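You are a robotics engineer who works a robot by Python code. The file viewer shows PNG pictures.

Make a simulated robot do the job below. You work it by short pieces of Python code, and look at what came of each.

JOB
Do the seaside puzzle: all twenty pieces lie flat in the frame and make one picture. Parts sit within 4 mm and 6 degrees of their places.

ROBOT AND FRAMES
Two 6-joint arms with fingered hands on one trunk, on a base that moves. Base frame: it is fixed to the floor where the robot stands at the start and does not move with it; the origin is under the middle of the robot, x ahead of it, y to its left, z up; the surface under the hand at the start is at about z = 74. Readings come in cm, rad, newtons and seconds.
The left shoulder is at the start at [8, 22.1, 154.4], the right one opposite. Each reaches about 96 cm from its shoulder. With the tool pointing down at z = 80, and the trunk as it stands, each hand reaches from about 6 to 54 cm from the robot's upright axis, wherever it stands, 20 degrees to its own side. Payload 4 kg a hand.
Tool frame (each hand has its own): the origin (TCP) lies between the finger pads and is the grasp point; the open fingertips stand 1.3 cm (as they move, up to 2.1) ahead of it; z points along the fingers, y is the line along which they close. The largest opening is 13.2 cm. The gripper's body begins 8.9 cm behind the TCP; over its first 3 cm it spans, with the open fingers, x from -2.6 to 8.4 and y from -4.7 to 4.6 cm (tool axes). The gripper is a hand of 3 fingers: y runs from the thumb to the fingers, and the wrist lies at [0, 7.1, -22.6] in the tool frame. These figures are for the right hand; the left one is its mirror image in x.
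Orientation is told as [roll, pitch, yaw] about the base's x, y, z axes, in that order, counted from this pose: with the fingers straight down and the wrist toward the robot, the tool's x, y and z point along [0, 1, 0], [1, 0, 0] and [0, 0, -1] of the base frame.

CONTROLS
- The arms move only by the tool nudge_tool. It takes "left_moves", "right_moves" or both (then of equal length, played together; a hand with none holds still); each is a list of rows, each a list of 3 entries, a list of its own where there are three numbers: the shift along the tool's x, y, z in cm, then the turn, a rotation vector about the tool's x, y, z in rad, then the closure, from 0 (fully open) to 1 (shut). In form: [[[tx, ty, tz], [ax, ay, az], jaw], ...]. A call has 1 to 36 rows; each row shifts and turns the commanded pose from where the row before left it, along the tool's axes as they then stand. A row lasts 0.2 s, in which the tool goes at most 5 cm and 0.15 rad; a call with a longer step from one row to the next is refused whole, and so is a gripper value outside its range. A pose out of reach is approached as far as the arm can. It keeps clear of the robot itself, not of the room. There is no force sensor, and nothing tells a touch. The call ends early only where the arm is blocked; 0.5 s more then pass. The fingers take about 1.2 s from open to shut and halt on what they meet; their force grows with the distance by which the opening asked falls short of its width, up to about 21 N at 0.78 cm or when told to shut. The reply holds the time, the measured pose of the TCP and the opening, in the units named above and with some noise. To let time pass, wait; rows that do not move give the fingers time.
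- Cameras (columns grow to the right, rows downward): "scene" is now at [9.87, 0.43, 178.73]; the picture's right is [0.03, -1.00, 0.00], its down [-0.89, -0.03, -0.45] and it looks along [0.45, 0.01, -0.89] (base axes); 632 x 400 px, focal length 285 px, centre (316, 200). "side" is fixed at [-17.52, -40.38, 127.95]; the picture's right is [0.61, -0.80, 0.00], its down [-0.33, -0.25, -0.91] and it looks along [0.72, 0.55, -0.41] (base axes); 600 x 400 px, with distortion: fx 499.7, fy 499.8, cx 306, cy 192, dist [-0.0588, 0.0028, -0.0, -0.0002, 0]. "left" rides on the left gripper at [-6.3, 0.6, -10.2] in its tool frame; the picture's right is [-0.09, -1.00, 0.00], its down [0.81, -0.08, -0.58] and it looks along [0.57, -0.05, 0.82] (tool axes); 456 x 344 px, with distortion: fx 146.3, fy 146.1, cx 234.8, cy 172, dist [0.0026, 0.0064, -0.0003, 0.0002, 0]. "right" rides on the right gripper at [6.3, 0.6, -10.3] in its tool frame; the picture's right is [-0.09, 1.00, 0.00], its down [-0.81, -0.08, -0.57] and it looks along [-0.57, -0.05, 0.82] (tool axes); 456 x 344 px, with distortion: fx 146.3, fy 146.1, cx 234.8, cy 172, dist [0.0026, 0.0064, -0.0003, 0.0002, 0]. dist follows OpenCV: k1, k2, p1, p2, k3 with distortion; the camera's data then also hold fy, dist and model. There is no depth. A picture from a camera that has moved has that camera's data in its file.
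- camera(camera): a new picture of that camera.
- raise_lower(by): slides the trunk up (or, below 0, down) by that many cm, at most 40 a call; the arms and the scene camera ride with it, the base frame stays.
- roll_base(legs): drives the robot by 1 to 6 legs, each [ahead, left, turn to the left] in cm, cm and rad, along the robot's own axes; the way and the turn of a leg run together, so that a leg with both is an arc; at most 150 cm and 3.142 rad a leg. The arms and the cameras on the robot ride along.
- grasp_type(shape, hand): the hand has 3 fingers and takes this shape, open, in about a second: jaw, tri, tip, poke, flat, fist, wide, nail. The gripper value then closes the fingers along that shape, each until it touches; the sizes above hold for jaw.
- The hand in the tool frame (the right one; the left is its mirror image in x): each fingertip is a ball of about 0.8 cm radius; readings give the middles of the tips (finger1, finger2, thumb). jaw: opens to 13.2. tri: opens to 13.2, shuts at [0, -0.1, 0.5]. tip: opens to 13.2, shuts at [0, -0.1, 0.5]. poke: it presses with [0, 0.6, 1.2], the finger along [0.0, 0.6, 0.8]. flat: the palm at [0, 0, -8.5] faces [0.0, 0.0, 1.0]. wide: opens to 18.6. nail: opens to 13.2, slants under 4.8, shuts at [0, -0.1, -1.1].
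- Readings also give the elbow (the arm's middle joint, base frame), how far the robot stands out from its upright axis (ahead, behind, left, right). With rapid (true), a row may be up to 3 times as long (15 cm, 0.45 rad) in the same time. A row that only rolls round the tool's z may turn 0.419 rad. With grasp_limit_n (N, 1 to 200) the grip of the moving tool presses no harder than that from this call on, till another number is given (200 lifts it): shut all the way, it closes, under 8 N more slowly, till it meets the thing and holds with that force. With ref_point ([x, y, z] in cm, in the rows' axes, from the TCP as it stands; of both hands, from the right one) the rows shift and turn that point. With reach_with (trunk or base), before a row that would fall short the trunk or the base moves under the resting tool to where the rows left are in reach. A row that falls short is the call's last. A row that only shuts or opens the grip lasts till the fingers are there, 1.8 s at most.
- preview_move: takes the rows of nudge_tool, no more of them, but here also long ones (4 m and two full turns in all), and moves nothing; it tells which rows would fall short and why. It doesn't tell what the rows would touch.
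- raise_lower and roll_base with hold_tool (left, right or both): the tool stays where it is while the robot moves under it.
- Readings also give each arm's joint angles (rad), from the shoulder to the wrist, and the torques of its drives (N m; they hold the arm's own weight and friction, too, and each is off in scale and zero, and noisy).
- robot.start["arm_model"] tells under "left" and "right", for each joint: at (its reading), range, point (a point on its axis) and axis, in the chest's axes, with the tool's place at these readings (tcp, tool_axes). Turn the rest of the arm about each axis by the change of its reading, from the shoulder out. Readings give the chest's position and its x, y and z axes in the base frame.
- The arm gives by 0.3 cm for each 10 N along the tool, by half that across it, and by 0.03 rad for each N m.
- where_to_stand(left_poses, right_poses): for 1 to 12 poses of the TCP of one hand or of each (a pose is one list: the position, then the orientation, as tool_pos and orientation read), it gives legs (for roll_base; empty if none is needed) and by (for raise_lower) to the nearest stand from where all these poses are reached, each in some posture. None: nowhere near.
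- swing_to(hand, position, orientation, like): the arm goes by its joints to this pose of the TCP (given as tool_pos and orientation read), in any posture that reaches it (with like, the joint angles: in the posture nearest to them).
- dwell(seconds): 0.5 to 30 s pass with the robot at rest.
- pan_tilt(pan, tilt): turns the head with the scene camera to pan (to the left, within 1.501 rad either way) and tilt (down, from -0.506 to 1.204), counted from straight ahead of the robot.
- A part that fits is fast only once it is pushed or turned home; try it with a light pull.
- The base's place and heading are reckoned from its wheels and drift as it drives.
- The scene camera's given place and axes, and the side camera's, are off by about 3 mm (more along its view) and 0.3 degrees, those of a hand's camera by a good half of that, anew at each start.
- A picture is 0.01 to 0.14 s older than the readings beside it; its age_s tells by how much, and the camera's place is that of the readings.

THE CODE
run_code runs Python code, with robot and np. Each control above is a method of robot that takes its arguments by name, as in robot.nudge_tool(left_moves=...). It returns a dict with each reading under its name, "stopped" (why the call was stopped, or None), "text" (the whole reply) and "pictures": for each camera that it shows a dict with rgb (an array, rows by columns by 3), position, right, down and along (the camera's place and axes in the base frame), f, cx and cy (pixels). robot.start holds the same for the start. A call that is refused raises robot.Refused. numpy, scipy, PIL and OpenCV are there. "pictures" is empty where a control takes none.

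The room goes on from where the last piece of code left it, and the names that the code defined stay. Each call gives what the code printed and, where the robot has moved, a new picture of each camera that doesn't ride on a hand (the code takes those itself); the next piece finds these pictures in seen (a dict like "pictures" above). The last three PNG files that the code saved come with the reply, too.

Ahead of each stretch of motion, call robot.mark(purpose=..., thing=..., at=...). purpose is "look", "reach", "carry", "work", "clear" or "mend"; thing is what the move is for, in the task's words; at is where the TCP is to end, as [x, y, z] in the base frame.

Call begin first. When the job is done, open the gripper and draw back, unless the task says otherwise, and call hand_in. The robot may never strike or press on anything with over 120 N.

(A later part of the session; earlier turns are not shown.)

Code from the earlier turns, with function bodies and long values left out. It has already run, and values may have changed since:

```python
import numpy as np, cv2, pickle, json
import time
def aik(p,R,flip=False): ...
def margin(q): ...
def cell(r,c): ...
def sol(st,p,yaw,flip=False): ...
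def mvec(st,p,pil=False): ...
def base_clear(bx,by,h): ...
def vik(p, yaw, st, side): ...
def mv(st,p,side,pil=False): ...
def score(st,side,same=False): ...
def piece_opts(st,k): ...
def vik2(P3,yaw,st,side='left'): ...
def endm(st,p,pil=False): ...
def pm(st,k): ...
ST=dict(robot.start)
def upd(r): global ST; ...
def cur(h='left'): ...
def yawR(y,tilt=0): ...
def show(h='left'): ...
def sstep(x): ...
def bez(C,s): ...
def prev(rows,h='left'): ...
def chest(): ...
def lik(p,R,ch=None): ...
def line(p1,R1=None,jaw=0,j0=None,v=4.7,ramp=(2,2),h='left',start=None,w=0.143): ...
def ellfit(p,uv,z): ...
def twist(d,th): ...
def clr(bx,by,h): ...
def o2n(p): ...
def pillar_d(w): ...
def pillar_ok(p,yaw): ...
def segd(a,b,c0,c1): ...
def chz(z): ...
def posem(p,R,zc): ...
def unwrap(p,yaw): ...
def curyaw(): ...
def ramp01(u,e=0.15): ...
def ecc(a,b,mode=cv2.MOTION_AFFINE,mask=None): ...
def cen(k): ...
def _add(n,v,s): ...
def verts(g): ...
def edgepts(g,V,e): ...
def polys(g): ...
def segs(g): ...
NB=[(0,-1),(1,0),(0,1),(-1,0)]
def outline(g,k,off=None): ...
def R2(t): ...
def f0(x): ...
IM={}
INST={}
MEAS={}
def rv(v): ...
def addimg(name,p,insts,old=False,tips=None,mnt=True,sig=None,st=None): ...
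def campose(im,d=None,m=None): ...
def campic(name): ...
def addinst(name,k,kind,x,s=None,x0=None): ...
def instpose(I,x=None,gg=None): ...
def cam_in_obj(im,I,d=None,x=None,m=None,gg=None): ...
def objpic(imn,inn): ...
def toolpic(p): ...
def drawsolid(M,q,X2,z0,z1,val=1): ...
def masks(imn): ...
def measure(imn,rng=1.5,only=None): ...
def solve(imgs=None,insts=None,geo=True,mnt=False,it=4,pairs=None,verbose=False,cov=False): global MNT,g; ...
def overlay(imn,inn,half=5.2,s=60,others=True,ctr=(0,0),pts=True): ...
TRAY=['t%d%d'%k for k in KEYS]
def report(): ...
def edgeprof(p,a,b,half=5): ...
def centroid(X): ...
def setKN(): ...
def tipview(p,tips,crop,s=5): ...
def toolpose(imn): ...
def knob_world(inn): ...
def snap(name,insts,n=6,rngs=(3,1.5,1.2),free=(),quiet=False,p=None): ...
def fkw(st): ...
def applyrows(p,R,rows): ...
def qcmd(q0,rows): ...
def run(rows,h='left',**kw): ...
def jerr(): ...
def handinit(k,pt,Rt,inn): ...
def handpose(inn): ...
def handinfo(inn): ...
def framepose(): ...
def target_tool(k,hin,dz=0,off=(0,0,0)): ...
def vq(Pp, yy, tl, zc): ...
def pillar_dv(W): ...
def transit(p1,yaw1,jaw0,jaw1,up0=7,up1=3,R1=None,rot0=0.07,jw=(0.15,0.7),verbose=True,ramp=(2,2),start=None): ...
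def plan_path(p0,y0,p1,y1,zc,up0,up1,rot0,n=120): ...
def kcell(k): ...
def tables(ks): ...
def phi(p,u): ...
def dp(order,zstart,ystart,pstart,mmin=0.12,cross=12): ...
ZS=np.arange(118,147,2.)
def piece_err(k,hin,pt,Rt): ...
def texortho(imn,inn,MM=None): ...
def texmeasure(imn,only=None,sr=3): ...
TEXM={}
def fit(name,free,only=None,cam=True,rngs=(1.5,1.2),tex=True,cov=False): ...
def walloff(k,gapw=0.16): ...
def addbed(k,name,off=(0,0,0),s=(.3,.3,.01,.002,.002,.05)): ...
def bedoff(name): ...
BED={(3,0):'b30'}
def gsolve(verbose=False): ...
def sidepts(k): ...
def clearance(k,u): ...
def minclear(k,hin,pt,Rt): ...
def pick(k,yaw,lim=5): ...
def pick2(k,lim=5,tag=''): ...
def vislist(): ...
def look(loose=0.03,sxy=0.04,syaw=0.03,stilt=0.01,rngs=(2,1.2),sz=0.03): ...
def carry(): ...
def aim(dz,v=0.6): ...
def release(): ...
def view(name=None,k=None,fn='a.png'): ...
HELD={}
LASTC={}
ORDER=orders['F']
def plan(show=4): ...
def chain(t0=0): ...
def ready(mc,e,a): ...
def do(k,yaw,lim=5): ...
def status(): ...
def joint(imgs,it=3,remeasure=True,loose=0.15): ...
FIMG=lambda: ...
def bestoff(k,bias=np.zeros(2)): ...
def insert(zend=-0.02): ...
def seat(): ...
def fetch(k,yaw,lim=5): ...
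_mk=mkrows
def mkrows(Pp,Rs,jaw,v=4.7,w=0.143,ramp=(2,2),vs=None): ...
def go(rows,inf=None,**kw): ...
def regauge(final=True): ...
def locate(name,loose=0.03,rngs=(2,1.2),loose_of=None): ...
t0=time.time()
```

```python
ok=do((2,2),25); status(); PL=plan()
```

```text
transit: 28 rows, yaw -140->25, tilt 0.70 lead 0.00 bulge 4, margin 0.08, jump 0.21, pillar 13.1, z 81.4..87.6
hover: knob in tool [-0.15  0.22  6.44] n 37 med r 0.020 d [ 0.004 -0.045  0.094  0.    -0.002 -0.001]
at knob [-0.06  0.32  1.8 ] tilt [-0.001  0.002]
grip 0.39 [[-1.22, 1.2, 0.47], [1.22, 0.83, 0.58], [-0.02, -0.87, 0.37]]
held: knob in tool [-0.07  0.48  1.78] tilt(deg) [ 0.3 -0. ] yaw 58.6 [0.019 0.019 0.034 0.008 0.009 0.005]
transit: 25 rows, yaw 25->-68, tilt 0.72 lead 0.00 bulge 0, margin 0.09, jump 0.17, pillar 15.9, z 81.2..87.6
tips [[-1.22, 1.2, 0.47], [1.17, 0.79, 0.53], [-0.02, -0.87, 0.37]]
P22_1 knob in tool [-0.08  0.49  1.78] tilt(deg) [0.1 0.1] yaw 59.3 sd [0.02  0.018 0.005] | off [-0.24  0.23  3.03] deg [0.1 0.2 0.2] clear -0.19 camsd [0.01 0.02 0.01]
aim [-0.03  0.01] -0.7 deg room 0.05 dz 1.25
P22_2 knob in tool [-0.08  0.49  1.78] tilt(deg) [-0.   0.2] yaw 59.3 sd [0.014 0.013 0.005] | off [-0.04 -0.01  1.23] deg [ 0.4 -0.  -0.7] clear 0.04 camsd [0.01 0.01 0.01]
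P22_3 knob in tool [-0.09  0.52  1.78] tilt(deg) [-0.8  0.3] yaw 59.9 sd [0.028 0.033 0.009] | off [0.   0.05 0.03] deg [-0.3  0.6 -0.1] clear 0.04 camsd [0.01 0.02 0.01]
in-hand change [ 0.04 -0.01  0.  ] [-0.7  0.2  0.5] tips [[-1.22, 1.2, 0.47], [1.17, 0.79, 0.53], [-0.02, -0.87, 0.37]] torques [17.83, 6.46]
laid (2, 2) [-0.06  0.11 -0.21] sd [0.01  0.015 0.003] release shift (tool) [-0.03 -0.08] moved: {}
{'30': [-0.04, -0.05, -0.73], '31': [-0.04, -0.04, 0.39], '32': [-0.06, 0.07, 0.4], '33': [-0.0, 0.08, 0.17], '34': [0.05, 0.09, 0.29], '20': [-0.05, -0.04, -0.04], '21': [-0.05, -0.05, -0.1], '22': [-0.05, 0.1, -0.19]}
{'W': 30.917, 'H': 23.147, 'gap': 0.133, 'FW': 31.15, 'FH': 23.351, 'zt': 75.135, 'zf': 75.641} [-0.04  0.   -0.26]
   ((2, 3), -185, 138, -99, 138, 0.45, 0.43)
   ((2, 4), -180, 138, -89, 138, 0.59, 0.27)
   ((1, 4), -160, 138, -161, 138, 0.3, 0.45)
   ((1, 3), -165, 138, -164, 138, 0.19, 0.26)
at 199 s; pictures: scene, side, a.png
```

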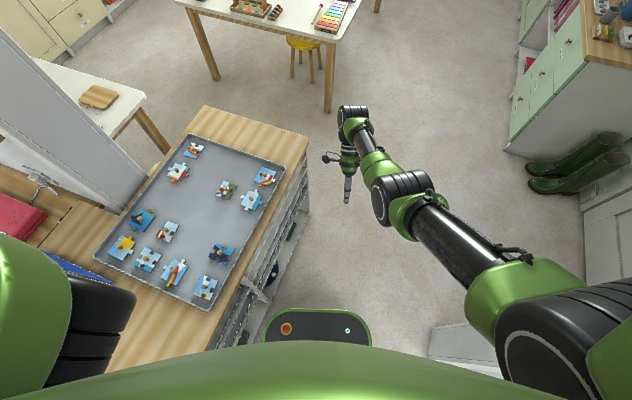

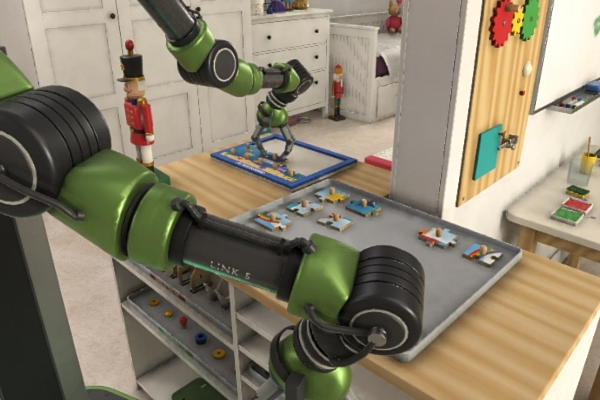

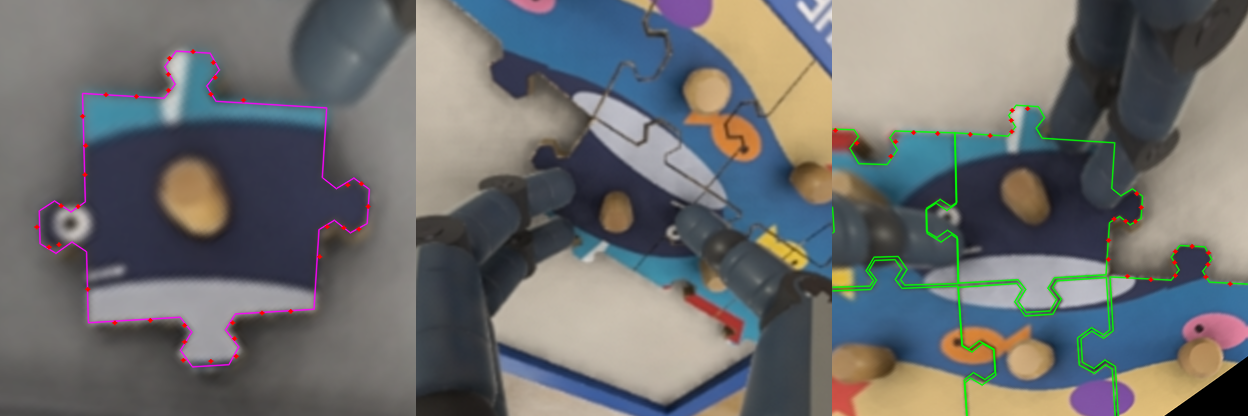

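```python
import inspect
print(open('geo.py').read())
import types
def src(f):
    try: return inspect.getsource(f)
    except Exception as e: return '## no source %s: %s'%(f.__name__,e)
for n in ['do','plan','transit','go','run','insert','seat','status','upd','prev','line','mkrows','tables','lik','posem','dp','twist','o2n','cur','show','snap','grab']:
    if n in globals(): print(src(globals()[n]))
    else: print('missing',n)
```

```text
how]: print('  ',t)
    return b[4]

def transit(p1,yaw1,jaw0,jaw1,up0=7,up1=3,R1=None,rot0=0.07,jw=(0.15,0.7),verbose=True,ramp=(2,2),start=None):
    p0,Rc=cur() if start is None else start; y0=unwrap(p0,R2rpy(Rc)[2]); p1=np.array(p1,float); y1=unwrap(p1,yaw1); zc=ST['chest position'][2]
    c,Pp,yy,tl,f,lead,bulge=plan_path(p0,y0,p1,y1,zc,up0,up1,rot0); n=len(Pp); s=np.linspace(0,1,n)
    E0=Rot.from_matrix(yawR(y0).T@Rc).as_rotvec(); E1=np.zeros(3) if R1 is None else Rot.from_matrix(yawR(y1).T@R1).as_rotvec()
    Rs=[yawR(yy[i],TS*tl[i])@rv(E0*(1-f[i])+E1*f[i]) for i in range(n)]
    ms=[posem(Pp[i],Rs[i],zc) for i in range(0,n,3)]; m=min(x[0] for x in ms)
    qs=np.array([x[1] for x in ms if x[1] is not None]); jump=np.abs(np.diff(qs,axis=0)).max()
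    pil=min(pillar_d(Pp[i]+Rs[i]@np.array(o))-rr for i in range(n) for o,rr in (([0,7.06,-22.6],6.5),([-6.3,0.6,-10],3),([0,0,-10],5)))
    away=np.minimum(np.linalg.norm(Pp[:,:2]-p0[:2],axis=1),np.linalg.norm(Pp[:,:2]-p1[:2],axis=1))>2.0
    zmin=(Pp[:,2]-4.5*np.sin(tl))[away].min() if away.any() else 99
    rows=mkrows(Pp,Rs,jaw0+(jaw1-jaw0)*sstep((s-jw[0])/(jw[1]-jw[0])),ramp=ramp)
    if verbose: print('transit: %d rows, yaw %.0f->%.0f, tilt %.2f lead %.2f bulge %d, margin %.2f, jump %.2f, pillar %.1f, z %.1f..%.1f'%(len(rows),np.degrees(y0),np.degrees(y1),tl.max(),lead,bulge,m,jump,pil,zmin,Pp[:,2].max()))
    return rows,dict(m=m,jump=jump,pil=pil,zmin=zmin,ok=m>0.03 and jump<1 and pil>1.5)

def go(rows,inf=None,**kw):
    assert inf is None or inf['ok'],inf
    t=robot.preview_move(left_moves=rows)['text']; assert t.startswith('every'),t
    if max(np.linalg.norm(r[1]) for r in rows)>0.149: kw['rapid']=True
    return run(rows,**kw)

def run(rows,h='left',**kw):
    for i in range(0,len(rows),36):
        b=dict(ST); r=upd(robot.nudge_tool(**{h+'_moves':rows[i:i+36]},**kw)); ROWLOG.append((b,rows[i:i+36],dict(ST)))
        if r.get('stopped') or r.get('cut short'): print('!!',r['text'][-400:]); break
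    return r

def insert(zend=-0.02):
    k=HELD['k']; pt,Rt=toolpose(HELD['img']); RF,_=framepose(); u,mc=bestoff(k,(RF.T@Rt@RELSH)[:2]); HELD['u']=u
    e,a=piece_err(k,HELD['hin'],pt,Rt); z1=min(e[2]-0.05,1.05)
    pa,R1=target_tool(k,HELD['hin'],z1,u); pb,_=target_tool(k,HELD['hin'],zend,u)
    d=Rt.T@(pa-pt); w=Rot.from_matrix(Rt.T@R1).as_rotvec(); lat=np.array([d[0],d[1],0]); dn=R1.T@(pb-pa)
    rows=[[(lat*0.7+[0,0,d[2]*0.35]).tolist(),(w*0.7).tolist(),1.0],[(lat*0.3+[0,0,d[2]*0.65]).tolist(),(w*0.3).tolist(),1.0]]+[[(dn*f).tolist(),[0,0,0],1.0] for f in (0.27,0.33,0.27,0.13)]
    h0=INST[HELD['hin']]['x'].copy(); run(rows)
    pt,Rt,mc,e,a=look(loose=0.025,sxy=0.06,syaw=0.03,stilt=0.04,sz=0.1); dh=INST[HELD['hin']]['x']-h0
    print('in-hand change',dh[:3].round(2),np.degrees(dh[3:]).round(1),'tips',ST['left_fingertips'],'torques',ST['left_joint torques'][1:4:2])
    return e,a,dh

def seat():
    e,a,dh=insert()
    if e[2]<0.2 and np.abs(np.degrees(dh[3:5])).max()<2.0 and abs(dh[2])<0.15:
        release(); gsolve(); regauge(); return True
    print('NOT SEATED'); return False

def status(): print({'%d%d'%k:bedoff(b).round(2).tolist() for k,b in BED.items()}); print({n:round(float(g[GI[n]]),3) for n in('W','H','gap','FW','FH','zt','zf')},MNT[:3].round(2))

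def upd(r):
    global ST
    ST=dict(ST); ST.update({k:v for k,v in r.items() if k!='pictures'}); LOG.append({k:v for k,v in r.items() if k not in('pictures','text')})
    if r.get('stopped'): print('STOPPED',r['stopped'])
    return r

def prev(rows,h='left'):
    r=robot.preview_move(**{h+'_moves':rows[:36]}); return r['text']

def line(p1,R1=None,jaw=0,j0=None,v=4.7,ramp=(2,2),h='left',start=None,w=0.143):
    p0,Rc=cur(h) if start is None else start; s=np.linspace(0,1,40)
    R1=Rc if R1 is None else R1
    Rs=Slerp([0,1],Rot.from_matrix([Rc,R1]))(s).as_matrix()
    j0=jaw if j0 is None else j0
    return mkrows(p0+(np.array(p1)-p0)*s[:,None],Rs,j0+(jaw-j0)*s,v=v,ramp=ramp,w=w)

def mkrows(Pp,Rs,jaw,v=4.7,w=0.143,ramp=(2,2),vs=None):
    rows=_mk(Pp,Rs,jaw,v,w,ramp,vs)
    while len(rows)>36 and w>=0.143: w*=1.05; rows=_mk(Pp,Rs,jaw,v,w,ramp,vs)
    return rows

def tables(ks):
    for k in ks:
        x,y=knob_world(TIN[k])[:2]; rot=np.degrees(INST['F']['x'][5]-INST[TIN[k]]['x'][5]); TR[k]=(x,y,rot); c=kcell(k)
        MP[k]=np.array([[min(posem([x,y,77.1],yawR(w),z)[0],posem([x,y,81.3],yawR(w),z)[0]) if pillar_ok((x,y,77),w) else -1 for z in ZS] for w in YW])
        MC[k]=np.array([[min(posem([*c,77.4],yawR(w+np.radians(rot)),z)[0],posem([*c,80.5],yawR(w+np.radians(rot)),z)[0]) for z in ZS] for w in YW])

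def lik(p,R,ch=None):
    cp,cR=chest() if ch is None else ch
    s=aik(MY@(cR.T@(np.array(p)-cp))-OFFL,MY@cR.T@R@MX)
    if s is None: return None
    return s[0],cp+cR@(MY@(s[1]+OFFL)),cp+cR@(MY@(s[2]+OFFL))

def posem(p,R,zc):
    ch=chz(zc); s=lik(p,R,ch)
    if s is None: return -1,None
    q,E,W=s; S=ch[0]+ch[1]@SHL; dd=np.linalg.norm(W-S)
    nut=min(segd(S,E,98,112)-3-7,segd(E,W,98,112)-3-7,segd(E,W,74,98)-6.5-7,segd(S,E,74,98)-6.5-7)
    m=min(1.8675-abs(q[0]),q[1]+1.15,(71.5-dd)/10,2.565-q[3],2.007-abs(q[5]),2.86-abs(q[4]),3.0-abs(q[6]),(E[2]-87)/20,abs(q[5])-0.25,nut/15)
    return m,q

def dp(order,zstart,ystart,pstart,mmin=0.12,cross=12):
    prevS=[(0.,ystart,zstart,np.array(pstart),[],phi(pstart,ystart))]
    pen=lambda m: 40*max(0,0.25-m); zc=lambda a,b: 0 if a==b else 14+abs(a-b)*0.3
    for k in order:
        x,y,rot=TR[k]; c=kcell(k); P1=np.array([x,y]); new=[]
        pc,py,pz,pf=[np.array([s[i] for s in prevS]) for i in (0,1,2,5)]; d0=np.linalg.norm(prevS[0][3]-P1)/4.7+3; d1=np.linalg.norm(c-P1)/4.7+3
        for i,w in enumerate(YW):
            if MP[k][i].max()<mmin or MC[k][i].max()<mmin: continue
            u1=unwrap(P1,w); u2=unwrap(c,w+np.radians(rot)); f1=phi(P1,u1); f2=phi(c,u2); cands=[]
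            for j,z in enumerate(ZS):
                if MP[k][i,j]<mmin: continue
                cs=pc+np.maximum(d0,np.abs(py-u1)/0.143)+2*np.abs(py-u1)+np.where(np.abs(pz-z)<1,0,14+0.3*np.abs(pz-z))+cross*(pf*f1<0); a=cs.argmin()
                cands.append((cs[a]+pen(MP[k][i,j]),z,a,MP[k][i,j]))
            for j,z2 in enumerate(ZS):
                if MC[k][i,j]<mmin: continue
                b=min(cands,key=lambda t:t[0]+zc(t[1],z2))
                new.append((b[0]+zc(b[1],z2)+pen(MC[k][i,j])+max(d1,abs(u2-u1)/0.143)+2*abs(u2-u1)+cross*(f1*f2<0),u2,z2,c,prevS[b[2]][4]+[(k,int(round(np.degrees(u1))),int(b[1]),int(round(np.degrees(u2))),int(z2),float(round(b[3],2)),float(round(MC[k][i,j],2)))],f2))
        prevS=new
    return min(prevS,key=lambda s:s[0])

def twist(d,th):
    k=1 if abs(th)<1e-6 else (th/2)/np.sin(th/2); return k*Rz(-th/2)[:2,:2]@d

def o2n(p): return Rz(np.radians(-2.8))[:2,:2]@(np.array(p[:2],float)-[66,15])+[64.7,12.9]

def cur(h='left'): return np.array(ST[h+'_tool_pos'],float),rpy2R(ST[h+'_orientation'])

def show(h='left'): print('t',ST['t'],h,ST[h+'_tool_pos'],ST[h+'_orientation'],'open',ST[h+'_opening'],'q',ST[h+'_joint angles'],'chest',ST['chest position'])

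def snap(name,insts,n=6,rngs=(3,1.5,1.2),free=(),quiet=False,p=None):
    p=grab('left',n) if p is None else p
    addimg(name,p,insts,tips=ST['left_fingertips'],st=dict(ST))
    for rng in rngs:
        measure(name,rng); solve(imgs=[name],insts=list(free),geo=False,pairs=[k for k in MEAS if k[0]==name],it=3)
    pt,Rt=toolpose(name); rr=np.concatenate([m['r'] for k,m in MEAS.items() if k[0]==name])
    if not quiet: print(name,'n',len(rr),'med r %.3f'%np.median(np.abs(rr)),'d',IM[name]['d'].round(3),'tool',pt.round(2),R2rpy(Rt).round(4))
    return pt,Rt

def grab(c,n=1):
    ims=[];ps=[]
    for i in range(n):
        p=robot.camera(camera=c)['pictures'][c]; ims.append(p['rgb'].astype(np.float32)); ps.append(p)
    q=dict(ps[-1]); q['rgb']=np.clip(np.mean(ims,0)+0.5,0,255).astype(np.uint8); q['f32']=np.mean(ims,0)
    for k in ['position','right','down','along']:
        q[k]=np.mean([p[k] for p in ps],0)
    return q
at 199 s; pictures: none, as the robot has not moved
```

```python
show(); print(ST['chest position'], ORDER, TRAY, BED); PL=plan(); print(PL); print(ZS); print({k:v for k,v in ST.items() if k!='text'})
```

```text
3.02, 0.54], [-0.01, -3.15, 0.36]], 'left_joint angles': [1.407, 0.586, 0.0, 0.836, -0.646, -1.667, -1.208], 'left_joint torques': [-0.41, 17.8, -0.12, 6.68, -0.54, -0.16, 0.04], 'left_elbow': [55.38, 40.81, 109.26], 'right_tool_pos': [11.27, -16.43, 78.23], 'right_orientation': [-0.002, 0.001, -1.381], 'right_opening': 13.17, 'right_shape': 'jaw', 'right_fingertips': [[1.18, 7.39, 0.47], [-1.18, 7.36, 0.42], [-0.03, -7.49, 0.39]], 'right_joint angles': [-0.225, 0.73, 0.0, 0.595, 0.159, -2.007, 0.241], 'right_joint torques': [-1.59, 24.11, -0.05, 7.5, 0.16, -0.58, 0.04], 'right_elbow': [-0.84, 6.15, 112.8], 'trunk travel left (down, up)': [-63.4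, 20.6], 'robot x, y, heading': [8.48, 43.89, -1.377], 'stands out': [72.9, 29.0, 83.7, 30.4], 'chest position': [8.71, 43.63, 138.27], 'chest axes': [[0.1883, -0.9821, -0.0022], [0.9821, 0.1883, -0.0019], [0.0023, -0.0018, 1.0]], 'head pan, tilt': [0.028, 1.1], 'pictures': {'scene': {'position': array([  9.87,   0.43, 178.73]), 'right': array([ 0.0282, -0.9996,  0.0013]), 'down': array([-0.8919, -0.0258, -0.4516]), 'along': array([ 0.4514,  0.0116, -0.8922]), 'f': 284.8, 'cx': 316.0, 'cy': 200.0, 'age_s': 0.103, 'rgb': array([[[173, 176, 166],
        [165, 168, 159],
        [165, 169, 160],
        ...,
        [170, 162, 130],
        [171, 163, 131],
        [174, 167, 135]],

       [[175, 179, 169],
        [173, 177, 168],
        [164, 168, 159],
        ...,
        [162, 155, 123],
        [169, 161, 130],
        [173, 165, 134]],

       [[172, 177, 167],
        [173, 178, 169],
        [174, 179, 169],
        ...,
        [132, 125,  94],
        [134, 127,  96],
        [118, 110,  81]],

       ...,

       [[ 61,  80,  40],
        [ 61,  81,  41],
        [ 61,  80,  41],
        ...,
        [ 70,  91,  47],
        [ 69,  90,  46],
        [ 70,  90,  46]],

       [[ 60,  80,  40],
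        [ 59,  80,  39],
        [ 60,  80,  40],
        ...,
        [ 70,  91,  47],
        [ 70,  90,  46],
        [ 71,  91,  47]],

       [[ 61,  81,  42],
        [ 60,  80,  40],
        [ 60,  80,  40],
        ...,
        [ 70,  91,  47],
        [ 70,  91,  46],
        [ 70,  91,  46]]], shape=(400, 632, 3), dtype=uint8)}, 'right': {'position': array([ 60.15,  -2.21, 104.83]), 'right': array([ 9.956e-01, -9.350e-02, -1.000e-04]), 'down': array([-0.0763, -0.813 ,  0.5772]), 'along': array([-0.0541, -0.5746, -0.8167]), 'f': 146.3, 'cx': 234.8, 'cy': 172.0, 'fy': 146.1, 'dist': array([ 0.0026,  0.0064, -0.0003,  0.0002,  0.    ]), 'model': 'radial', 'age_s': 0.108, 'rgb': array([[[204, 200, 194],
        [208, 204, 198],
        [211, 207, 202],
        ...,
        [182, 184, 183],
        [184, 185, 184],
        [183, 183, 183]],

       [[196, 190, 184],
        [201, 196, 190],
        [204, 199, 194],
        ...,
        [183, 184, 184],
        [183, 184, 183],
        [184, 184, 183]],

       [[189, 183, 176],
        [195, 191, 184],
        [200, 195, 189],
        ...,
        [183, 184, 184],
        [183, 184, 184],
        [184, 184, 184]],

       ...,

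       [[158, 161, 152],
        [157, 161, 152],
        [149, 153, 144],
        ...,
        [116,  78,  70],
        [113,  73,  65],
        [114,  74,  66]],

       [[156, 160, 152],
        [151, 155, 146],
        [135, 138, 128],
        ...,
        [113,  71,  58],
        [107,  64,  52],
        [105,  64,  51]],

       [[153, 158, 149],
        [138, 143, 133],
        [116, 117, 107],
        ...,
        [121,  85,  67],
        [120,  85,  67],
        [121,  88,  69]]], shape=(344, 456, 3), dtype=uint8)}, 'left': {'position': array([ 44.86,  53.13, 104.62]), 'right': array([-0.9955, -0.095 ,  0.0016]), 'down': array([-0.0769,  0.8153,  0.5739]), 'along': array([-0.0559,  0.5713, -0.8189]), 'f': 146.3, 'cx': 234.8, 'cy': 172.0, 'fy': 146.1, 'dist': array([ 0.0026,  0.0064, -0.0003,  0.0002,  0.    ]), 'model': 'radial', 'age_s': 0.099, 'rgb': array([[[ 48,  67, 105],
        [ 48,  65, 104],
        [ 49,  66, 105],
        ...,
        [137, 131, 119],
        [127, 122, 110],
        [122, 117, 105]],

       [[ 48,  68, 108],
        [ 47,  66, 106],
        [ 48,  66, 105],
        ...,
        [130, 123, 111],
        [130, 124, 112],
        [131, 126, 113]],

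       [[ 50,  72, 117],
        [ 47,  68, 110],
        [ 46,  65, 105],
        ...,
        [137, 130, 117],
        [142, 135, 122],
        [144, 138, 125]],

       ...,

       [[189, 180, 167],
        [189, 181, 166],
        [190, 182, 167],
        ...,
        [159, 153, 140],
        [158, 153, 139],
        [159, 153, 140]],

       [[189, 180, 167],
        [190, 181, 167],
        [189, 181, 166],
        ...,
        [159, 152, 139],
        [159, 152, 139],
        [159, 152, 138]],

       [[189, 180, 166],
        [190, 182, 167],
        [191, 183, 168],
        ...,
        [160, 152, 140],
        [158, 151, 138],
        [161, 153, 140]]], shape=(344, 456, 3), dtype=uint8)}, 'side': {'position': array([-17.52, -40.38, 127.95]), 'right': array([ 0.6056, -0.7958,  0.    ]), 'down': array([-0.3293, -0.2506, -0.9104]), 'along': array([ 0.7244,  0.5513, -0.4138]), 'f': 499.7, 'cx': 306.0, 'cy': 192.0, 'fy': 499.8, 'dist': array([-0.0588,  0.0028, -0.    , -0.0002,  0.    ]), 'model': 'radial', 'age_s': 0.086, 'rgb': array([[[182, 172, 159],
        [180, 170, 156],
        [179, 168, 155],
        ...,
        [255, 249, 231],
        [255, 249, 231],
        [253, 247, 230]],

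       [[181, 171, 159],
        [180, 170, 157],
        [179, 169, 155],
        ...,
        [255, 248, 231],
        [255, 249, 232],
        [255, 249, 232]],

       [[179, 169, 157],
        [179, 168, 155],
        [179, 168, 155],
        ...,
        [255, 249, 231],
        [255, 248, 231],
        [255, 248, 231]],

       ...,

       [[137, 128, 112],
        [137, 128, 110],
        [138, 130, 112],
        ...,
        [ 93,  69,  43],
        [ 95,  71,  45],
        [ 96,  73,  46]],

       [[136, 127, 110],
        [139, 130, 112],
        [138, 129, 112],
        ...,
        [ 92,  68,  42],
        [ 95,  72,  46],
        [ 95,  72,  45]],

       [[139, 128, 111],
        [140, 129, 111],
        [139, 129, 112],
        ...,
        [ 93,  69,  43],
        [ 94,  71,  44],
        [ 97,  75,  47]]], shape=(400, 600, 3), dtype=uint8)}}, 'arm_model': {'left': {'at': [0.71314, 0.56304, 0.0, 0.89762, -0.47456, -1.97973, -0.78714], 'range': [[-1.8675, 1.8675], [-1.15192, 2.16421], [0.0, 0.0], [0.03491, 2.56563], [-2.86234, 2.86234], [-2.00713, 2.00713], [-3.00197, 3.00197]], 'point': [[7.49, 21.86, 10.43], [7.52, 21.87, 0.07], [12.09, 25.81, -9.43], [25.18, 37.1, -29.54], [33.1, 43.95, -34.48], [50.59, 59.08, -36.97], [46.12, 59.09, -42.35]], 'axis': [[-0.0031, -0.0014, 1.0], [0.6542, -0.7563, 0.001], [0.0, 0.0, 0.0], [0.6542, -0.7563, 0.001], [-0.7521, -0.6504, 0.1067], [0.5453, -0.705, -0.4535], [0.6387, -0.0009, 0.7694]], 'slides': [False, False, False, False, False, False, False], 'tcp': [43.64, 59.11, -59.56], 'tool_axes': [[-0.0004, 1.0, 0.0016], [1.0, 0.0004, 0.0053], [0.0053, 0.0016, -1.0]]}, 'right': {'at': [-0.22585, 0.71785, 0.0, 0.62465, 0.1604, -2.02109, 0.24452], 'range': [[-1.8675, 1.8675], [-1.15192, 2.16421], [0.0, 0.0], [0.03491, 2.56563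], [-2.86234, 2.86234], [-2.00713, 2.00713], [-3.00197, 3.00197]], 'point': [[7.49, -22.31, 10.37], [7.52, -22.3, 0.01], [14.76, -20.63, -8.44], [34.43, -16.09, -25.65], [44.0, -13.89, -31.79], [66.09, -8.81, -36.97], [61.62, -8.8, -42.36]], 'axis': [[0.0031, 0.0014, -1.0], [0.224, -0.9746, -0.0006], [0.0, 0.0, 0.0], [0.224, -0.9746, -0.0006], [0.95, 0.2185, -0.2229], [0.1864, -0.97, -0.1563], [-0.639, 0.0012, -0.7692]], 'slides': [False, False, False, False, False, False, False], 'tcp': [59.14, -8.77, -59.57], 'tool_axes': [[-0.0001, 1.0, 0.0017], [1.0, 0.0001, 0.005], [0.005, 0.0017, -1.0]]}}, "left joints allow a turn about the tool's z of": [1.571, -0.698], 'cut short': 'leg 1'}
at 199 s; pictures: none, as the robot has not moved
```

```python
show(); PL=plan(12); print(ZS); print(ORDER); print(TRAY); 
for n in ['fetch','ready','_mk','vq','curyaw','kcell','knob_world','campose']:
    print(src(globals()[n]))
```

```text
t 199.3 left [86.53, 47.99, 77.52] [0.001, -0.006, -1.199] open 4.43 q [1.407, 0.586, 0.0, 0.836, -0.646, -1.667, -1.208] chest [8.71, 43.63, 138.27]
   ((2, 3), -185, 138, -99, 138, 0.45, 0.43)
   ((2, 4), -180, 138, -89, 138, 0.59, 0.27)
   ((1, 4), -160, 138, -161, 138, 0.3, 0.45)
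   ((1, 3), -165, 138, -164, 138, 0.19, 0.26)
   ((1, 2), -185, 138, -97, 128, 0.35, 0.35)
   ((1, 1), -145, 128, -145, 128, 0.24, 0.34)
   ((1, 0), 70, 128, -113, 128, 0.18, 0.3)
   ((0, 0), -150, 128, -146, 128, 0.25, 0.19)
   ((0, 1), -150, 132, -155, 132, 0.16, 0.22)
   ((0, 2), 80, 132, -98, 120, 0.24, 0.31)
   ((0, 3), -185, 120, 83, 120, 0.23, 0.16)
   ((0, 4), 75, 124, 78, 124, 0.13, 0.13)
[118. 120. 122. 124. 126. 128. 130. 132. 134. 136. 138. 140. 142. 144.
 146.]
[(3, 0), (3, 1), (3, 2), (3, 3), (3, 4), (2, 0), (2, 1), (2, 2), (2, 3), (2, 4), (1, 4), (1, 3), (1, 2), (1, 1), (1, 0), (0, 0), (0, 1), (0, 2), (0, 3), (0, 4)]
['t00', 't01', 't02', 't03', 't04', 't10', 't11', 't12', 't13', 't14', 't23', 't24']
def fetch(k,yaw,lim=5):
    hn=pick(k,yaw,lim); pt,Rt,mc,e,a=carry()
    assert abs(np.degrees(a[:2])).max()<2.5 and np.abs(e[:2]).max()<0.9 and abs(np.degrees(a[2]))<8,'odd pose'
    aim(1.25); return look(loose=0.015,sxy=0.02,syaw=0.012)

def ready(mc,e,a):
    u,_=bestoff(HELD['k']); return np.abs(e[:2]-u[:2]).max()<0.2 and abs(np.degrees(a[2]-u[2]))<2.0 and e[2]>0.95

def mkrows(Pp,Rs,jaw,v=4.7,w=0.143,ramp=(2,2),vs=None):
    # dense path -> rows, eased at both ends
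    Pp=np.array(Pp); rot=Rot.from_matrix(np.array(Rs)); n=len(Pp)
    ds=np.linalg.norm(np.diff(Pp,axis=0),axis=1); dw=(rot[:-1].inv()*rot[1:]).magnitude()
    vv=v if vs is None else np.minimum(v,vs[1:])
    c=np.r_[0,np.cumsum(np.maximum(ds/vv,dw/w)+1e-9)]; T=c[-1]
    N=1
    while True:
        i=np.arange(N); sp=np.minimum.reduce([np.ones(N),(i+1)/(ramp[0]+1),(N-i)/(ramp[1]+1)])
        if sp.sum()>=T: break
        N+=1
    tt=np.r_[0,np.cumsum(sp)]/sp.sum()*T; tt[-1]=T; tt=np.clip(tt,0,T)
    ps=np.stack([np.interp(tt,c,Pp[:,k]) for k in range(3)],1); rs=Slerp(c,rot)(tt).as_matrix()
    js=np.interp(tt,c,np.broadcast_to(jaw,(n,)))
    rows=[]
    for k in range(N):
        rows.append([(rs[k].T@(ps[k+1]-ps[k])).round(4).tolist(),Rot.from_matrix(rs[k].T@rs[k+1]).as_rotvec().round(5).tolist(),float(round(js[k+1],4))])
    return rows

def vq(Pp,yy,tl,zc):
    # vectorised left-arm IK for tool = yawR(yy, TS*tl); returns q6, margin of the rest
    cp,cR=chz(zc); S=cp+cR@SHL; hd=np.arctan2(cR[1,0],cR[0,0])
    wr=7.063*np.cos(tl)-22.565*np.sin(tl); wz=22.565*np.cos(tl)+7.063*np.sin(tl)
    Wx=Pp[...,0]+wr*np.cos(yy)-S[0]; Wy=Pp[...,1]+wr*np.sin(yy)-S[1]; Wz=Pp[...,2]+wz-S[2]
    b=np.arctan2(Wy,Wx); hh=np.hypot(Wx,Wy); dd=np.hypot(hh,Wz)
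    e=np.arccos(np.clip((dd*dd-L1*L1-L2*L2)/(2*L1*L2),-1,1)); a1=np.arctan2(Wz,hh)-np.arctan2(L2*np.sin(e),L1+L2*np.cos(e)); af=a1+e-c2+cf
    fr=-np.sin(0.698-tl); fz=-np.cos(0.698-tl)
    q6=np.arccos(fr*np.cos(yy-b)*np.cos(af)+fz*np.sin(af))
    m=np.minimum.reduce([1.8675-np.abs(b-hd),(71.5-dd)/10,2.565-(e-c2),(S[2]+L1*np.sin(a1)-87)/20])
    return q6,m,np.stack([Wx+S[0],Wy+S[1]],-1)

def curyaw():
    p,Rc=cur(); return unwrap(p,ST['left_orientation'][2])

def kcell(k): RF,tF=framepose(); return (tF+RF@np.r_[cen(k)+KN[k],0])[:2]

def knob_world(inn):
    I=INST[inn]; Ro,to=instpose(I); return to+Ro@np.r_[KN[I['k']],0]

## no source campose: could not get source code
at 199 s; pictures: none, as the robot has not moved
```

```python
ok=do((2,3),-185); status(); PL=plan()
```

```text
transit: 18 rows, yaw -69->-185, tilt 0.00 lead 0.00 bulge 0, margin 0.23, jump 0.08, pillar 17.1, z 81.9..84.7
hover: knob in tool [-0.06 -0.25  6.59] n 39 med r 0.022 d [-0.032  0.052  0.011 -0.002  0.     0.002]
at knob [-0.11  0.31  1.69] tilt [0.002 0.   ]
at knob [-0.15  0.36  1.81] tilt [0.002 0.   ]
grip 0.41 [[-1.2, 1.11, 0.46], [1.18, 0.93, 0.53], [-0.01, -0.91, 0.34]]
held: knob in tool [-0.06  0.4   1.82] tilt(deg) [-0.2  0.1] yaw 91.6 [0.022 0.021 0.038 0.01  0.01  0.008]
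transit: 16 rows, yaw -185->-101, tilt 0.00 lead 0.00 bulge 0, margin 0.42, jump 0.07, pillar 15.4, z 81.7..84.7
tips [[-1.2, 1.11, 0.46], [1.14, 0.94, 0.57], [-0.01, -0.91, 0.34]]
P23_1 knob in tool [-0.08  0.42  1.82] tilt(deg) [-0.2  0.2] yaw 91.2 sd [0.032 0.026 0.013] | off [0.04 0.03 2.83] deg [-0.2  0.2 -0.9] clear -0.02 camsd [0.02 0.02 0.01]
aim [-0.02  0.04] -0.1 deg room 0.07 dz 1.25
P23_2 knob in tool [-0.08  0.43  1.82] tilt(deg) [-0.2  0.2] yaw 91.1 sd [0.019 0.016 0.009] | off [0.02 0.09 1.2 ] deg [ 0.1 -0.1 -0. ] clear 0.05 camsd [0.01 0.01 0.01]
P23_3 knob in tool [-0.07  0.45  1.81] tilt(deg) [-0.5  0.9] yaw 90.5 sd [0.036 0.033 0.015] | off [ 0.02 -0.    0.09] deg [ 0.9  0.2 -0.6] clear 0.05 camsd [0.01 0.01 0.01]
in-hand change [0.03 0.01 0.01] [-0.3  0.7 -0.6] tips [[-1.2, 1.11, 0.46], [1.14, 0.94, 0.57], [-0.01, -0.91, 0.34]] torques [15.46, 6.88]
laid (2, 3) [-0.03  0.02  0.6 ] sd [0.018 0.035 0.008] release shift (tool) [-0.05 -0.02] moved: {}
{'30': [-0.06, -0.04, -0.67], '31': [-0.04, -0.05, 0.35], '32': [-0.05, 0.05, 0.38], '33': [-0.0, 0.04, 0.04], '34': [0.04, 0.08, 0.11], '20': [-0.05, -0.04, -0.2], '21': [-0.05, -0.02, -0.19], '22': [-0.02, 0.05, 0.38], '23': [-0.02, 0.02, 0.55]}
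{'W': 30.913, 'H': 23.136, 'gap': 0.134, 'FW': 31.136, 'FH': 23.339, 'zt': 75.139, 'zf': 75.652} [-0.04  0.   -0.26]
   ((2, 4), -180, 138, -89, 138, 0.59, 0.27)
   ((1, 4), -160, 138, -161, 138, 0.3, 0.45)
   ((1, 3), -165, 138, -164, 138, 0.19, 0.26)
   ((1, 2), -185, 138, -97, 128, 0.35, 0.35)
at 217 s; pictures: scene, side, a.png
```

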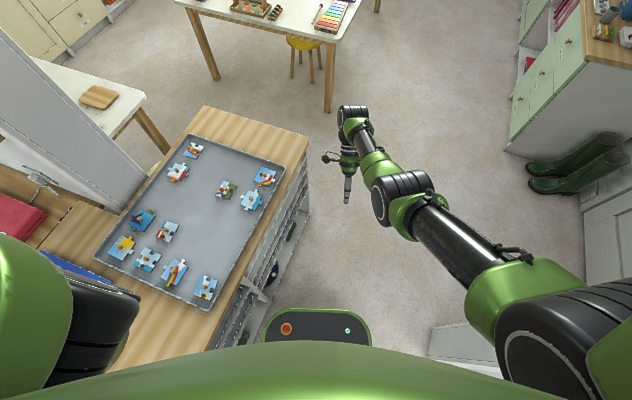

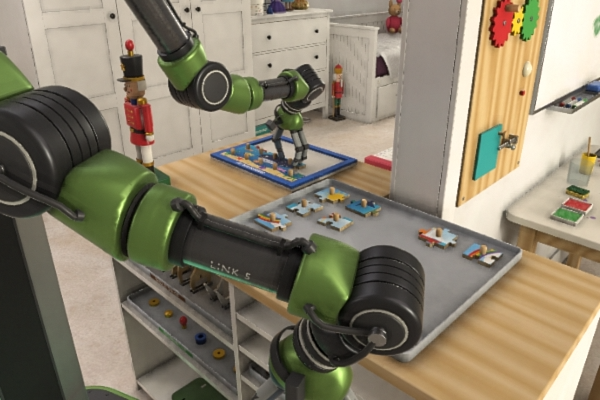

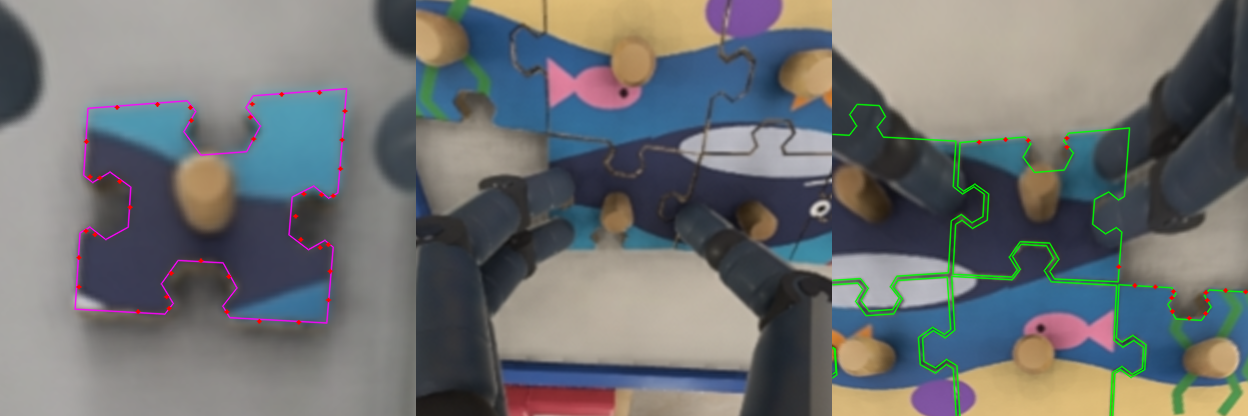

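```python
ok=do((2,4),-180); status(); PL=plan()
```

```text
transit: 13 rows, yaw -100->-180, tilt 0.00 lead 0.00 bulge -4, margin 0.44, jump 0.04, pillar 3.0, z 82.2..84.7
hover: knob in tool [ 0.02 -0.07  6.52] n 38 med r 0.011 d [-0.046  0.072  0.134  0.001  0.002  0.   ]
at knob [-0.03  0.39  1.73] tilt [ 0.006 -0.001]
grip 0.18 [[-1.19, 0.98, 0.65], [1.23, 1.14, 0.65], [-0.01, -1.08, 0.59]]
held: knob in tool [-0.03  0.37  1.74] tilt(deg) [-0.4 -0. ] yaw 80.1 [0.024 0.02  0.037 0.009 0.009 0.007]
transit: 15 rows, yaw -180->-89, tilt 0.00 lead 0.00 bulge -4, margin 0.25, jump 0.05, pillar 2.7, z 82.2..84.6
tips [[-1.29, 0.94, 0.5], [1.2, 1.01, 0.49], [0.04, -0.99, 0.44]]
P24_1 knob in tool [0.01 0.42 1.74] tilt(deg) [-0.5  0.1] yaw 79.8 sd [0.025 0.02  0.009] | off [0.16 0.12 3.14] deg [ 0.6  0.  -0.7] clear -0.09 camsd [0.02 0.02 0.02]
aim [0.02 0.02] -0.5 deg room 0.08 dz 1.25
P24_2 knob in tool [0.01 0.44 1.74] tilt(deg) [-0.5  0.2] yaw 79.8 sd [0.017 0.015 0.007] | off [ 0.03 -0.02  1.28] deg [ 0.1  0.4 -0.8] clear 0.05 camsd [0.02 0.01 0.01]
P24_3 knob in tool [0.01 0.47 1.73] tilt(deg) [-0.8  0. ] yaw 79.7 sd [0.029 0.037 0.011] | off [ 0.03  0.04 -0.07] deg [-0.3  0.1 -0.4] clear 0.07 camsd [0.02 0.01 0.01]
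in-hand change [ 0.03 -0.    0.  ] [-0.3 -0.1 -0.1] tips [[-1.29, 0.94, 0.5], [1.2, 1.01, 0.49], [0.04, -0.99, 0.44]] torques [15.06, 7.11]
laid (2, 4) [-0.05  0.06 -0.26] sd [0.017 0.017 0.005] release shift (tool) [-0.08 -0.03] moved: {}
{'30': [-0.07, -0.03, -0.47], '31': [-0.05, -0.05, 0.31], '32': [-0.06, 0.05, 0.36], '33': [-0.01, 0.04, 0.07], '34': [-0.03, 0.07, -0.72], '20': [-0.06, -0.04, -0.07], '21': [-0.05, -0.02, -0.09], '22': [-0.03, 0.04, 0.46], '23': [-0.01, 0.06, 0.68], '24': [-0.05, 0.05, -0.22]}
{'W': 30.908, 'H': 23.132, 'gap': 0.135, 'FW': 31.146, 'FH': 23.345, 'zt': 75.137, 'zf': 75.652} [-0.04  0.   -0.26]
   ((1, 4), -160, 138, -161, 138, 0.3, 0.45)
   ((1, 3), -165, 138, -164, 138, 0.19, 0.26)
   ((1, 2), -185, 138, -97, 128, 0.35, 0.35)
   ((1, 1), -145, 128, -145, 128, 0.24, 0.34)
at 231 s; pictures: scene, side, a.png
```

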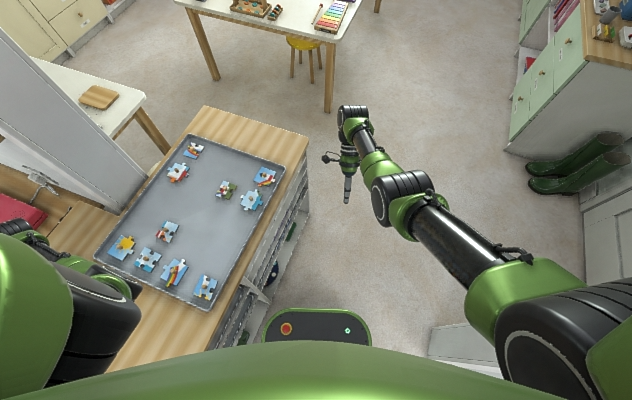

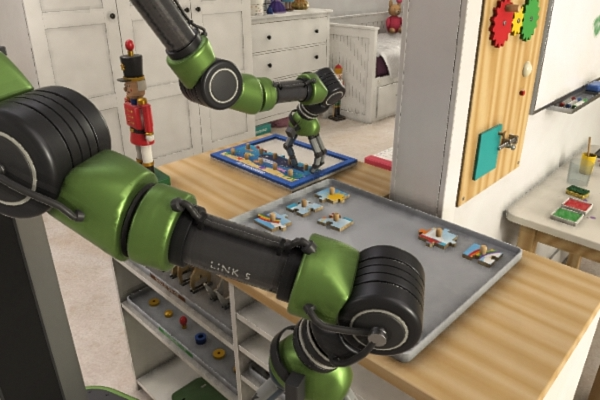

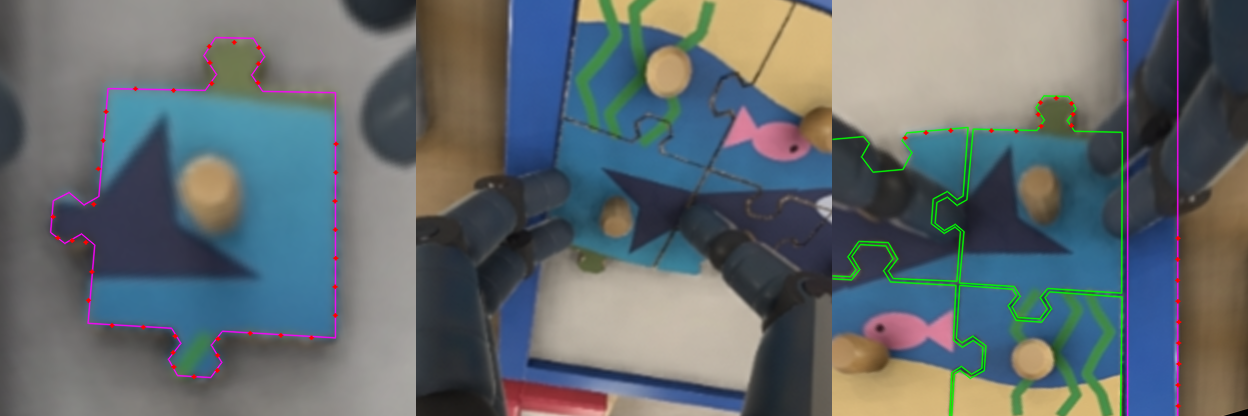

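```python
ok=do((1,4),-160); status(); PL=plan()
```

```text
transit: 15 rows, yaw -89->-160, tilt 0.00 lead 0.00 bulge 0, margin 0.09, jump 0.06, pillar 5.1, z 81.8..84.7
hover: knob in tool [ 0.19 -0.18  6.27] n 35 med r 0.016 d [ 0.051 -0.018  0.011  0.001 -0.001  0.   ]
at knob [-0.1   0.4   1.75] tilt [-0.004 -0.002]
grip 0.38 [[-1.28, 0.89, 0.48], [1.18, 0.9, 0.46], [-0.01, -0.94, 0.36]]
held: knob in tool [0.04 0.36 1.73] tilt(deg) [0.3 0.3] yaw 151.0 [0.026 0.031 0.039 0.01  0.01  0.011]
transit: 16 rows, yaw -160->-160, tilt 0.00 lead 0.00 bulge -4, margin 0.30, jump 0.07, pillar 9.2, z 81.5..84.6
tips [[-1.25, 0.84, 0.48], [1.18, 0.9, 0.46], [-0.01, -0.94, 0.36]]
P14_1 knob in tool [0.06 0.38 1.72] tilt(deg) [0.3 0.4] yaw 150.6 sd [0.027 0.026 0.011] | off [0.19 0.01 2.95] deg [-0.1 -0.2 -1.1] clear -0.00 camsd [0.03 0.03 0.01]
aim [-0.02  0.03] -0.4 deg room 0.11 dz 1.25
P14_2 knob in tool [0.06 0.38 1.72] tilt(deg) [0.4 0.4] yaw 150.6 sd [0.018 0.017 0.008] | off [ 0.04 -0.07  1.27] deg [-0.1 -0.4 -0.7] clear 0.01 camsd [0.02 0.02 0.01]
P14_3 knob in tool [0.07 0.4  1.7 ] tilt(deg) [0.8 1. ] yaw 151.2 sd [0.031 0.041 0.015] | off [-0.09  0.05 -0.03] deg [ 0.3 -0.8  0.4] clear 0.07 camsd [0.03 0.03 0.01]
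in-hand change [0.02 0.   0.02] [0.4 0.6 0.6] tips [[-1.25, 0.84, 0.48], [1.18, 0.9, 0.46], [-0.01, -0.94, 0.36]] torques [15.74, 6.87]
laid (1, 4) [-0.1   0.06  0.55] sd [0.016 0.019 0.005] release shift (tool) [-0.01 -0.  ] moved: {}
{'30': [-0.08, -0.01, -0.3], '31': [-0.06, -0.05, 0.35], '32': [-0.06, 0.05, 0.31], '33': [-0.01, 0.04, 0.2], '34': [-0.03, 0.06, -0.83], '20': [-0.06, -0.04, -0.08], '21': [-0.06, -0.03, -0.13], '22': [-0.03, 0.06, 0.47], '23': [-0.01, 0.05, 0.51], '24': [-0.05, 0.04, -0.2], '14': [-0.09, 0.06, 0.58]}
{'W': 30.907, 'H': 23.132, 'gap': 0.135, 'FW': 31.155, 'FH': 23.355, 'zt': 75.137, 'zf': 75.65} [-0.04 -0.   -0.26]
   ((1, 3), -165, 138, -164, 138, 0.19, 0.26)
   ((1, 2), -185, 138, -97, 128, 0.35, 0.35)
   ((1, 1), -145, 128, -145, 128, 0.24, 0.34)
   ((1, 0), 70, 128, -113, 128, 0.18, 0.3)
at 247 s; pictures: scene, side, a.png
```

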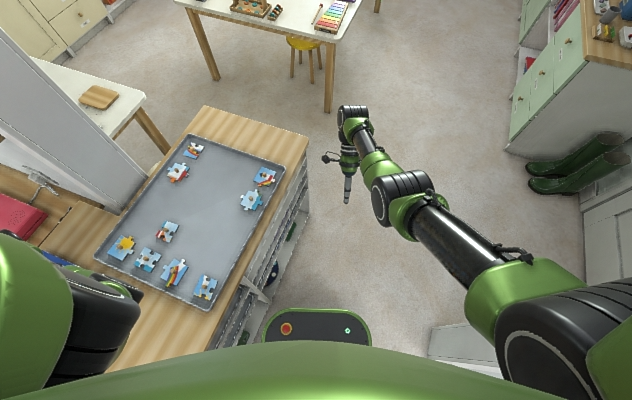

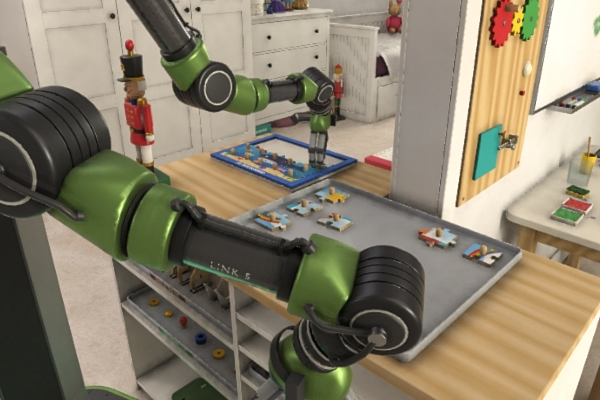

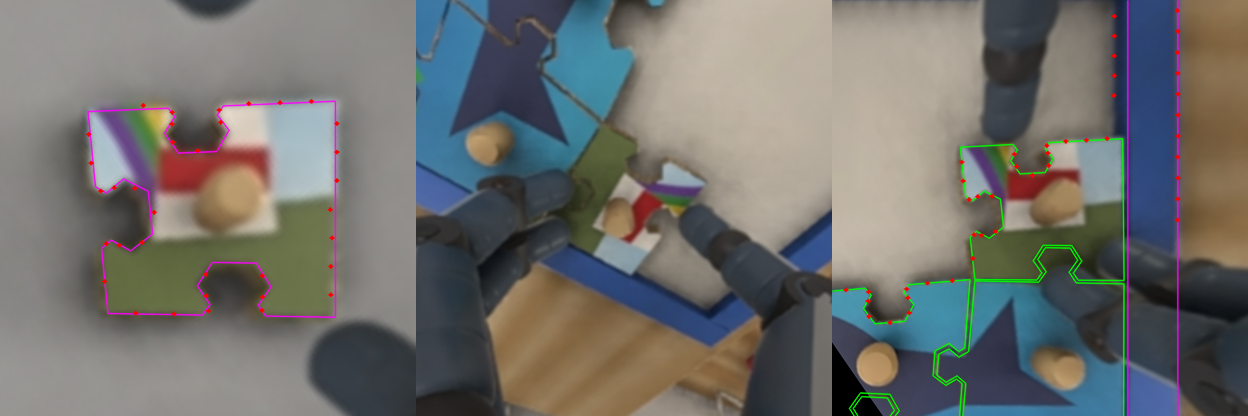

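```python
ok=do((1,3),-165); status(); PL=plan(9)
```

```text
transit: 17 rows, yaw -160->-165, tilt 0.00 lead 0.00 bulge 0, margin 0.16, jump 0.07, pillar 8.4, z 81.5..84.7
hover: knob in tool [0.09 0.13 6.69] n 41 med r 0.013 d [ 0.081 -0.061  0.042 -0.001  0.001 -0.001]
at knob [-0.11  0.3   1.7 ] tilt [ 0.004 -0.001]
at knob [-0.09  0.32  1.8 ] tilt [ 0.003 -0.001]
grip 0.53 [[-1.17, 1.12, 0.51], [1.22, 0.9, 0.53], [0.1, -1.01, 0.26]]
held: knob in tool [-0.07  0.45  1.82] tilt(deg) [-0.3  0.4] yaw 155.0 [0.02  0.02  0.035 0.01  0.009 0.008]
transit: 18 rows, yaw -165->-165, tilt 0.00 lead 0.00 bulge 0, margin 0.22, jump 0.08, pillar 11.2, z 81.4..84.7
tips [[-1.17, 1.12, 0.51], [1.13, 0.82, 0.47], [0.02, -1.02, 0.41]]
P13_1 knob in tool [-0.06  0.44  1.82] tilt(deg) [-0.4  0.4] yaw 153.4 sd [0.028 0.025 0.011] | off [ 0.25 -0.09  3.17] deg [ 0.2 -0.2 -2.5] clear -0.17 camsd [0.02 0.02 0.01]
aim [-0.03  0.06] -0.7 deg room 0.05 dz 1.25
P13_2 knob in tool [-0.05  0.44  1.82] tilt(deg) [-0.4  0.5] yaw 153.3 sd [0.016 0.017 0.007] | off [0.02 0.11 1.2 ] deg [-0.1 -0.4 -1. ] clear 0.03 camsd [0.02 0.02 0.01]
P13_3 knob in tool [-0.02  0.45  1.83] tilt(deg) [-0.1 -0.1] yaw 154.0 sd [0.032 0.037 0.013] | off [0.02 0.07 0.39] deg [-0.4  0.6  0.1] clear 0.02 camsd [0.02 0.02 0.01]
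in-hand change [ 0.02  0.04 -0.02] [ 0.3 -0.6  0.7] tips [[-1.21, 1.07, 0.47], [1.25, 0.69, 0.41], [0.02, -1.02, 0.41]] torques [13.41, 4.95]
NOT SEATED
{'30': [-0.08, -0.01, -0.29], '31': [-0.06, -0.05, 0.36], '32': [-0.05, 0.05, 0.4], '33': [-0.0, 0.03, 0.17], '34': [-0.03, 0.07, -0.66], '20': [-0.06, -0.03, -0.07], '21': [-0.06, -0.03, -0.12], '22': [-0.04, 0.06, 0.63], '23': [0.02, 0.04, 0.22], '24': [-0.05, 0.04, -0.1], '14': [-0.08, 0.06, 0.7]}
{'W': 30.91, 'H': 23.134, 'gap': 0.136, 'FW': 31.154, 'FH': 23.354, 'zt': 75.135, 'zf': 75.65} [-0.04  0.   -0.25]
   ((1, 3), -165, 138, -164, 138, 0.19, 0.26)
   ((1, 2), -175, 138, -87, 128, 0.55, 0.27)
   ((1, 1), -145, 128, -145, 128, 0.24, 0.34)
   ((1, 0), 70, 128, -113, 128, 0.18, 0.3)
   ((0, 0), -150, 128, -146, 128, 0.25, 0.19)
   ((0, 1), -150, 132, -155, 132, 0.16, 0.22)
   ((0, 2), 80, 132, -98, 120, 0.24, 0.31)
   ((0, 3), -185, 120, 83, 120, 0.23, 0.16)
   ((0, 4), 75, 124, 78, 124, 0.13, 0.13)
at 263 s; pictures: scene, side, a.png
```

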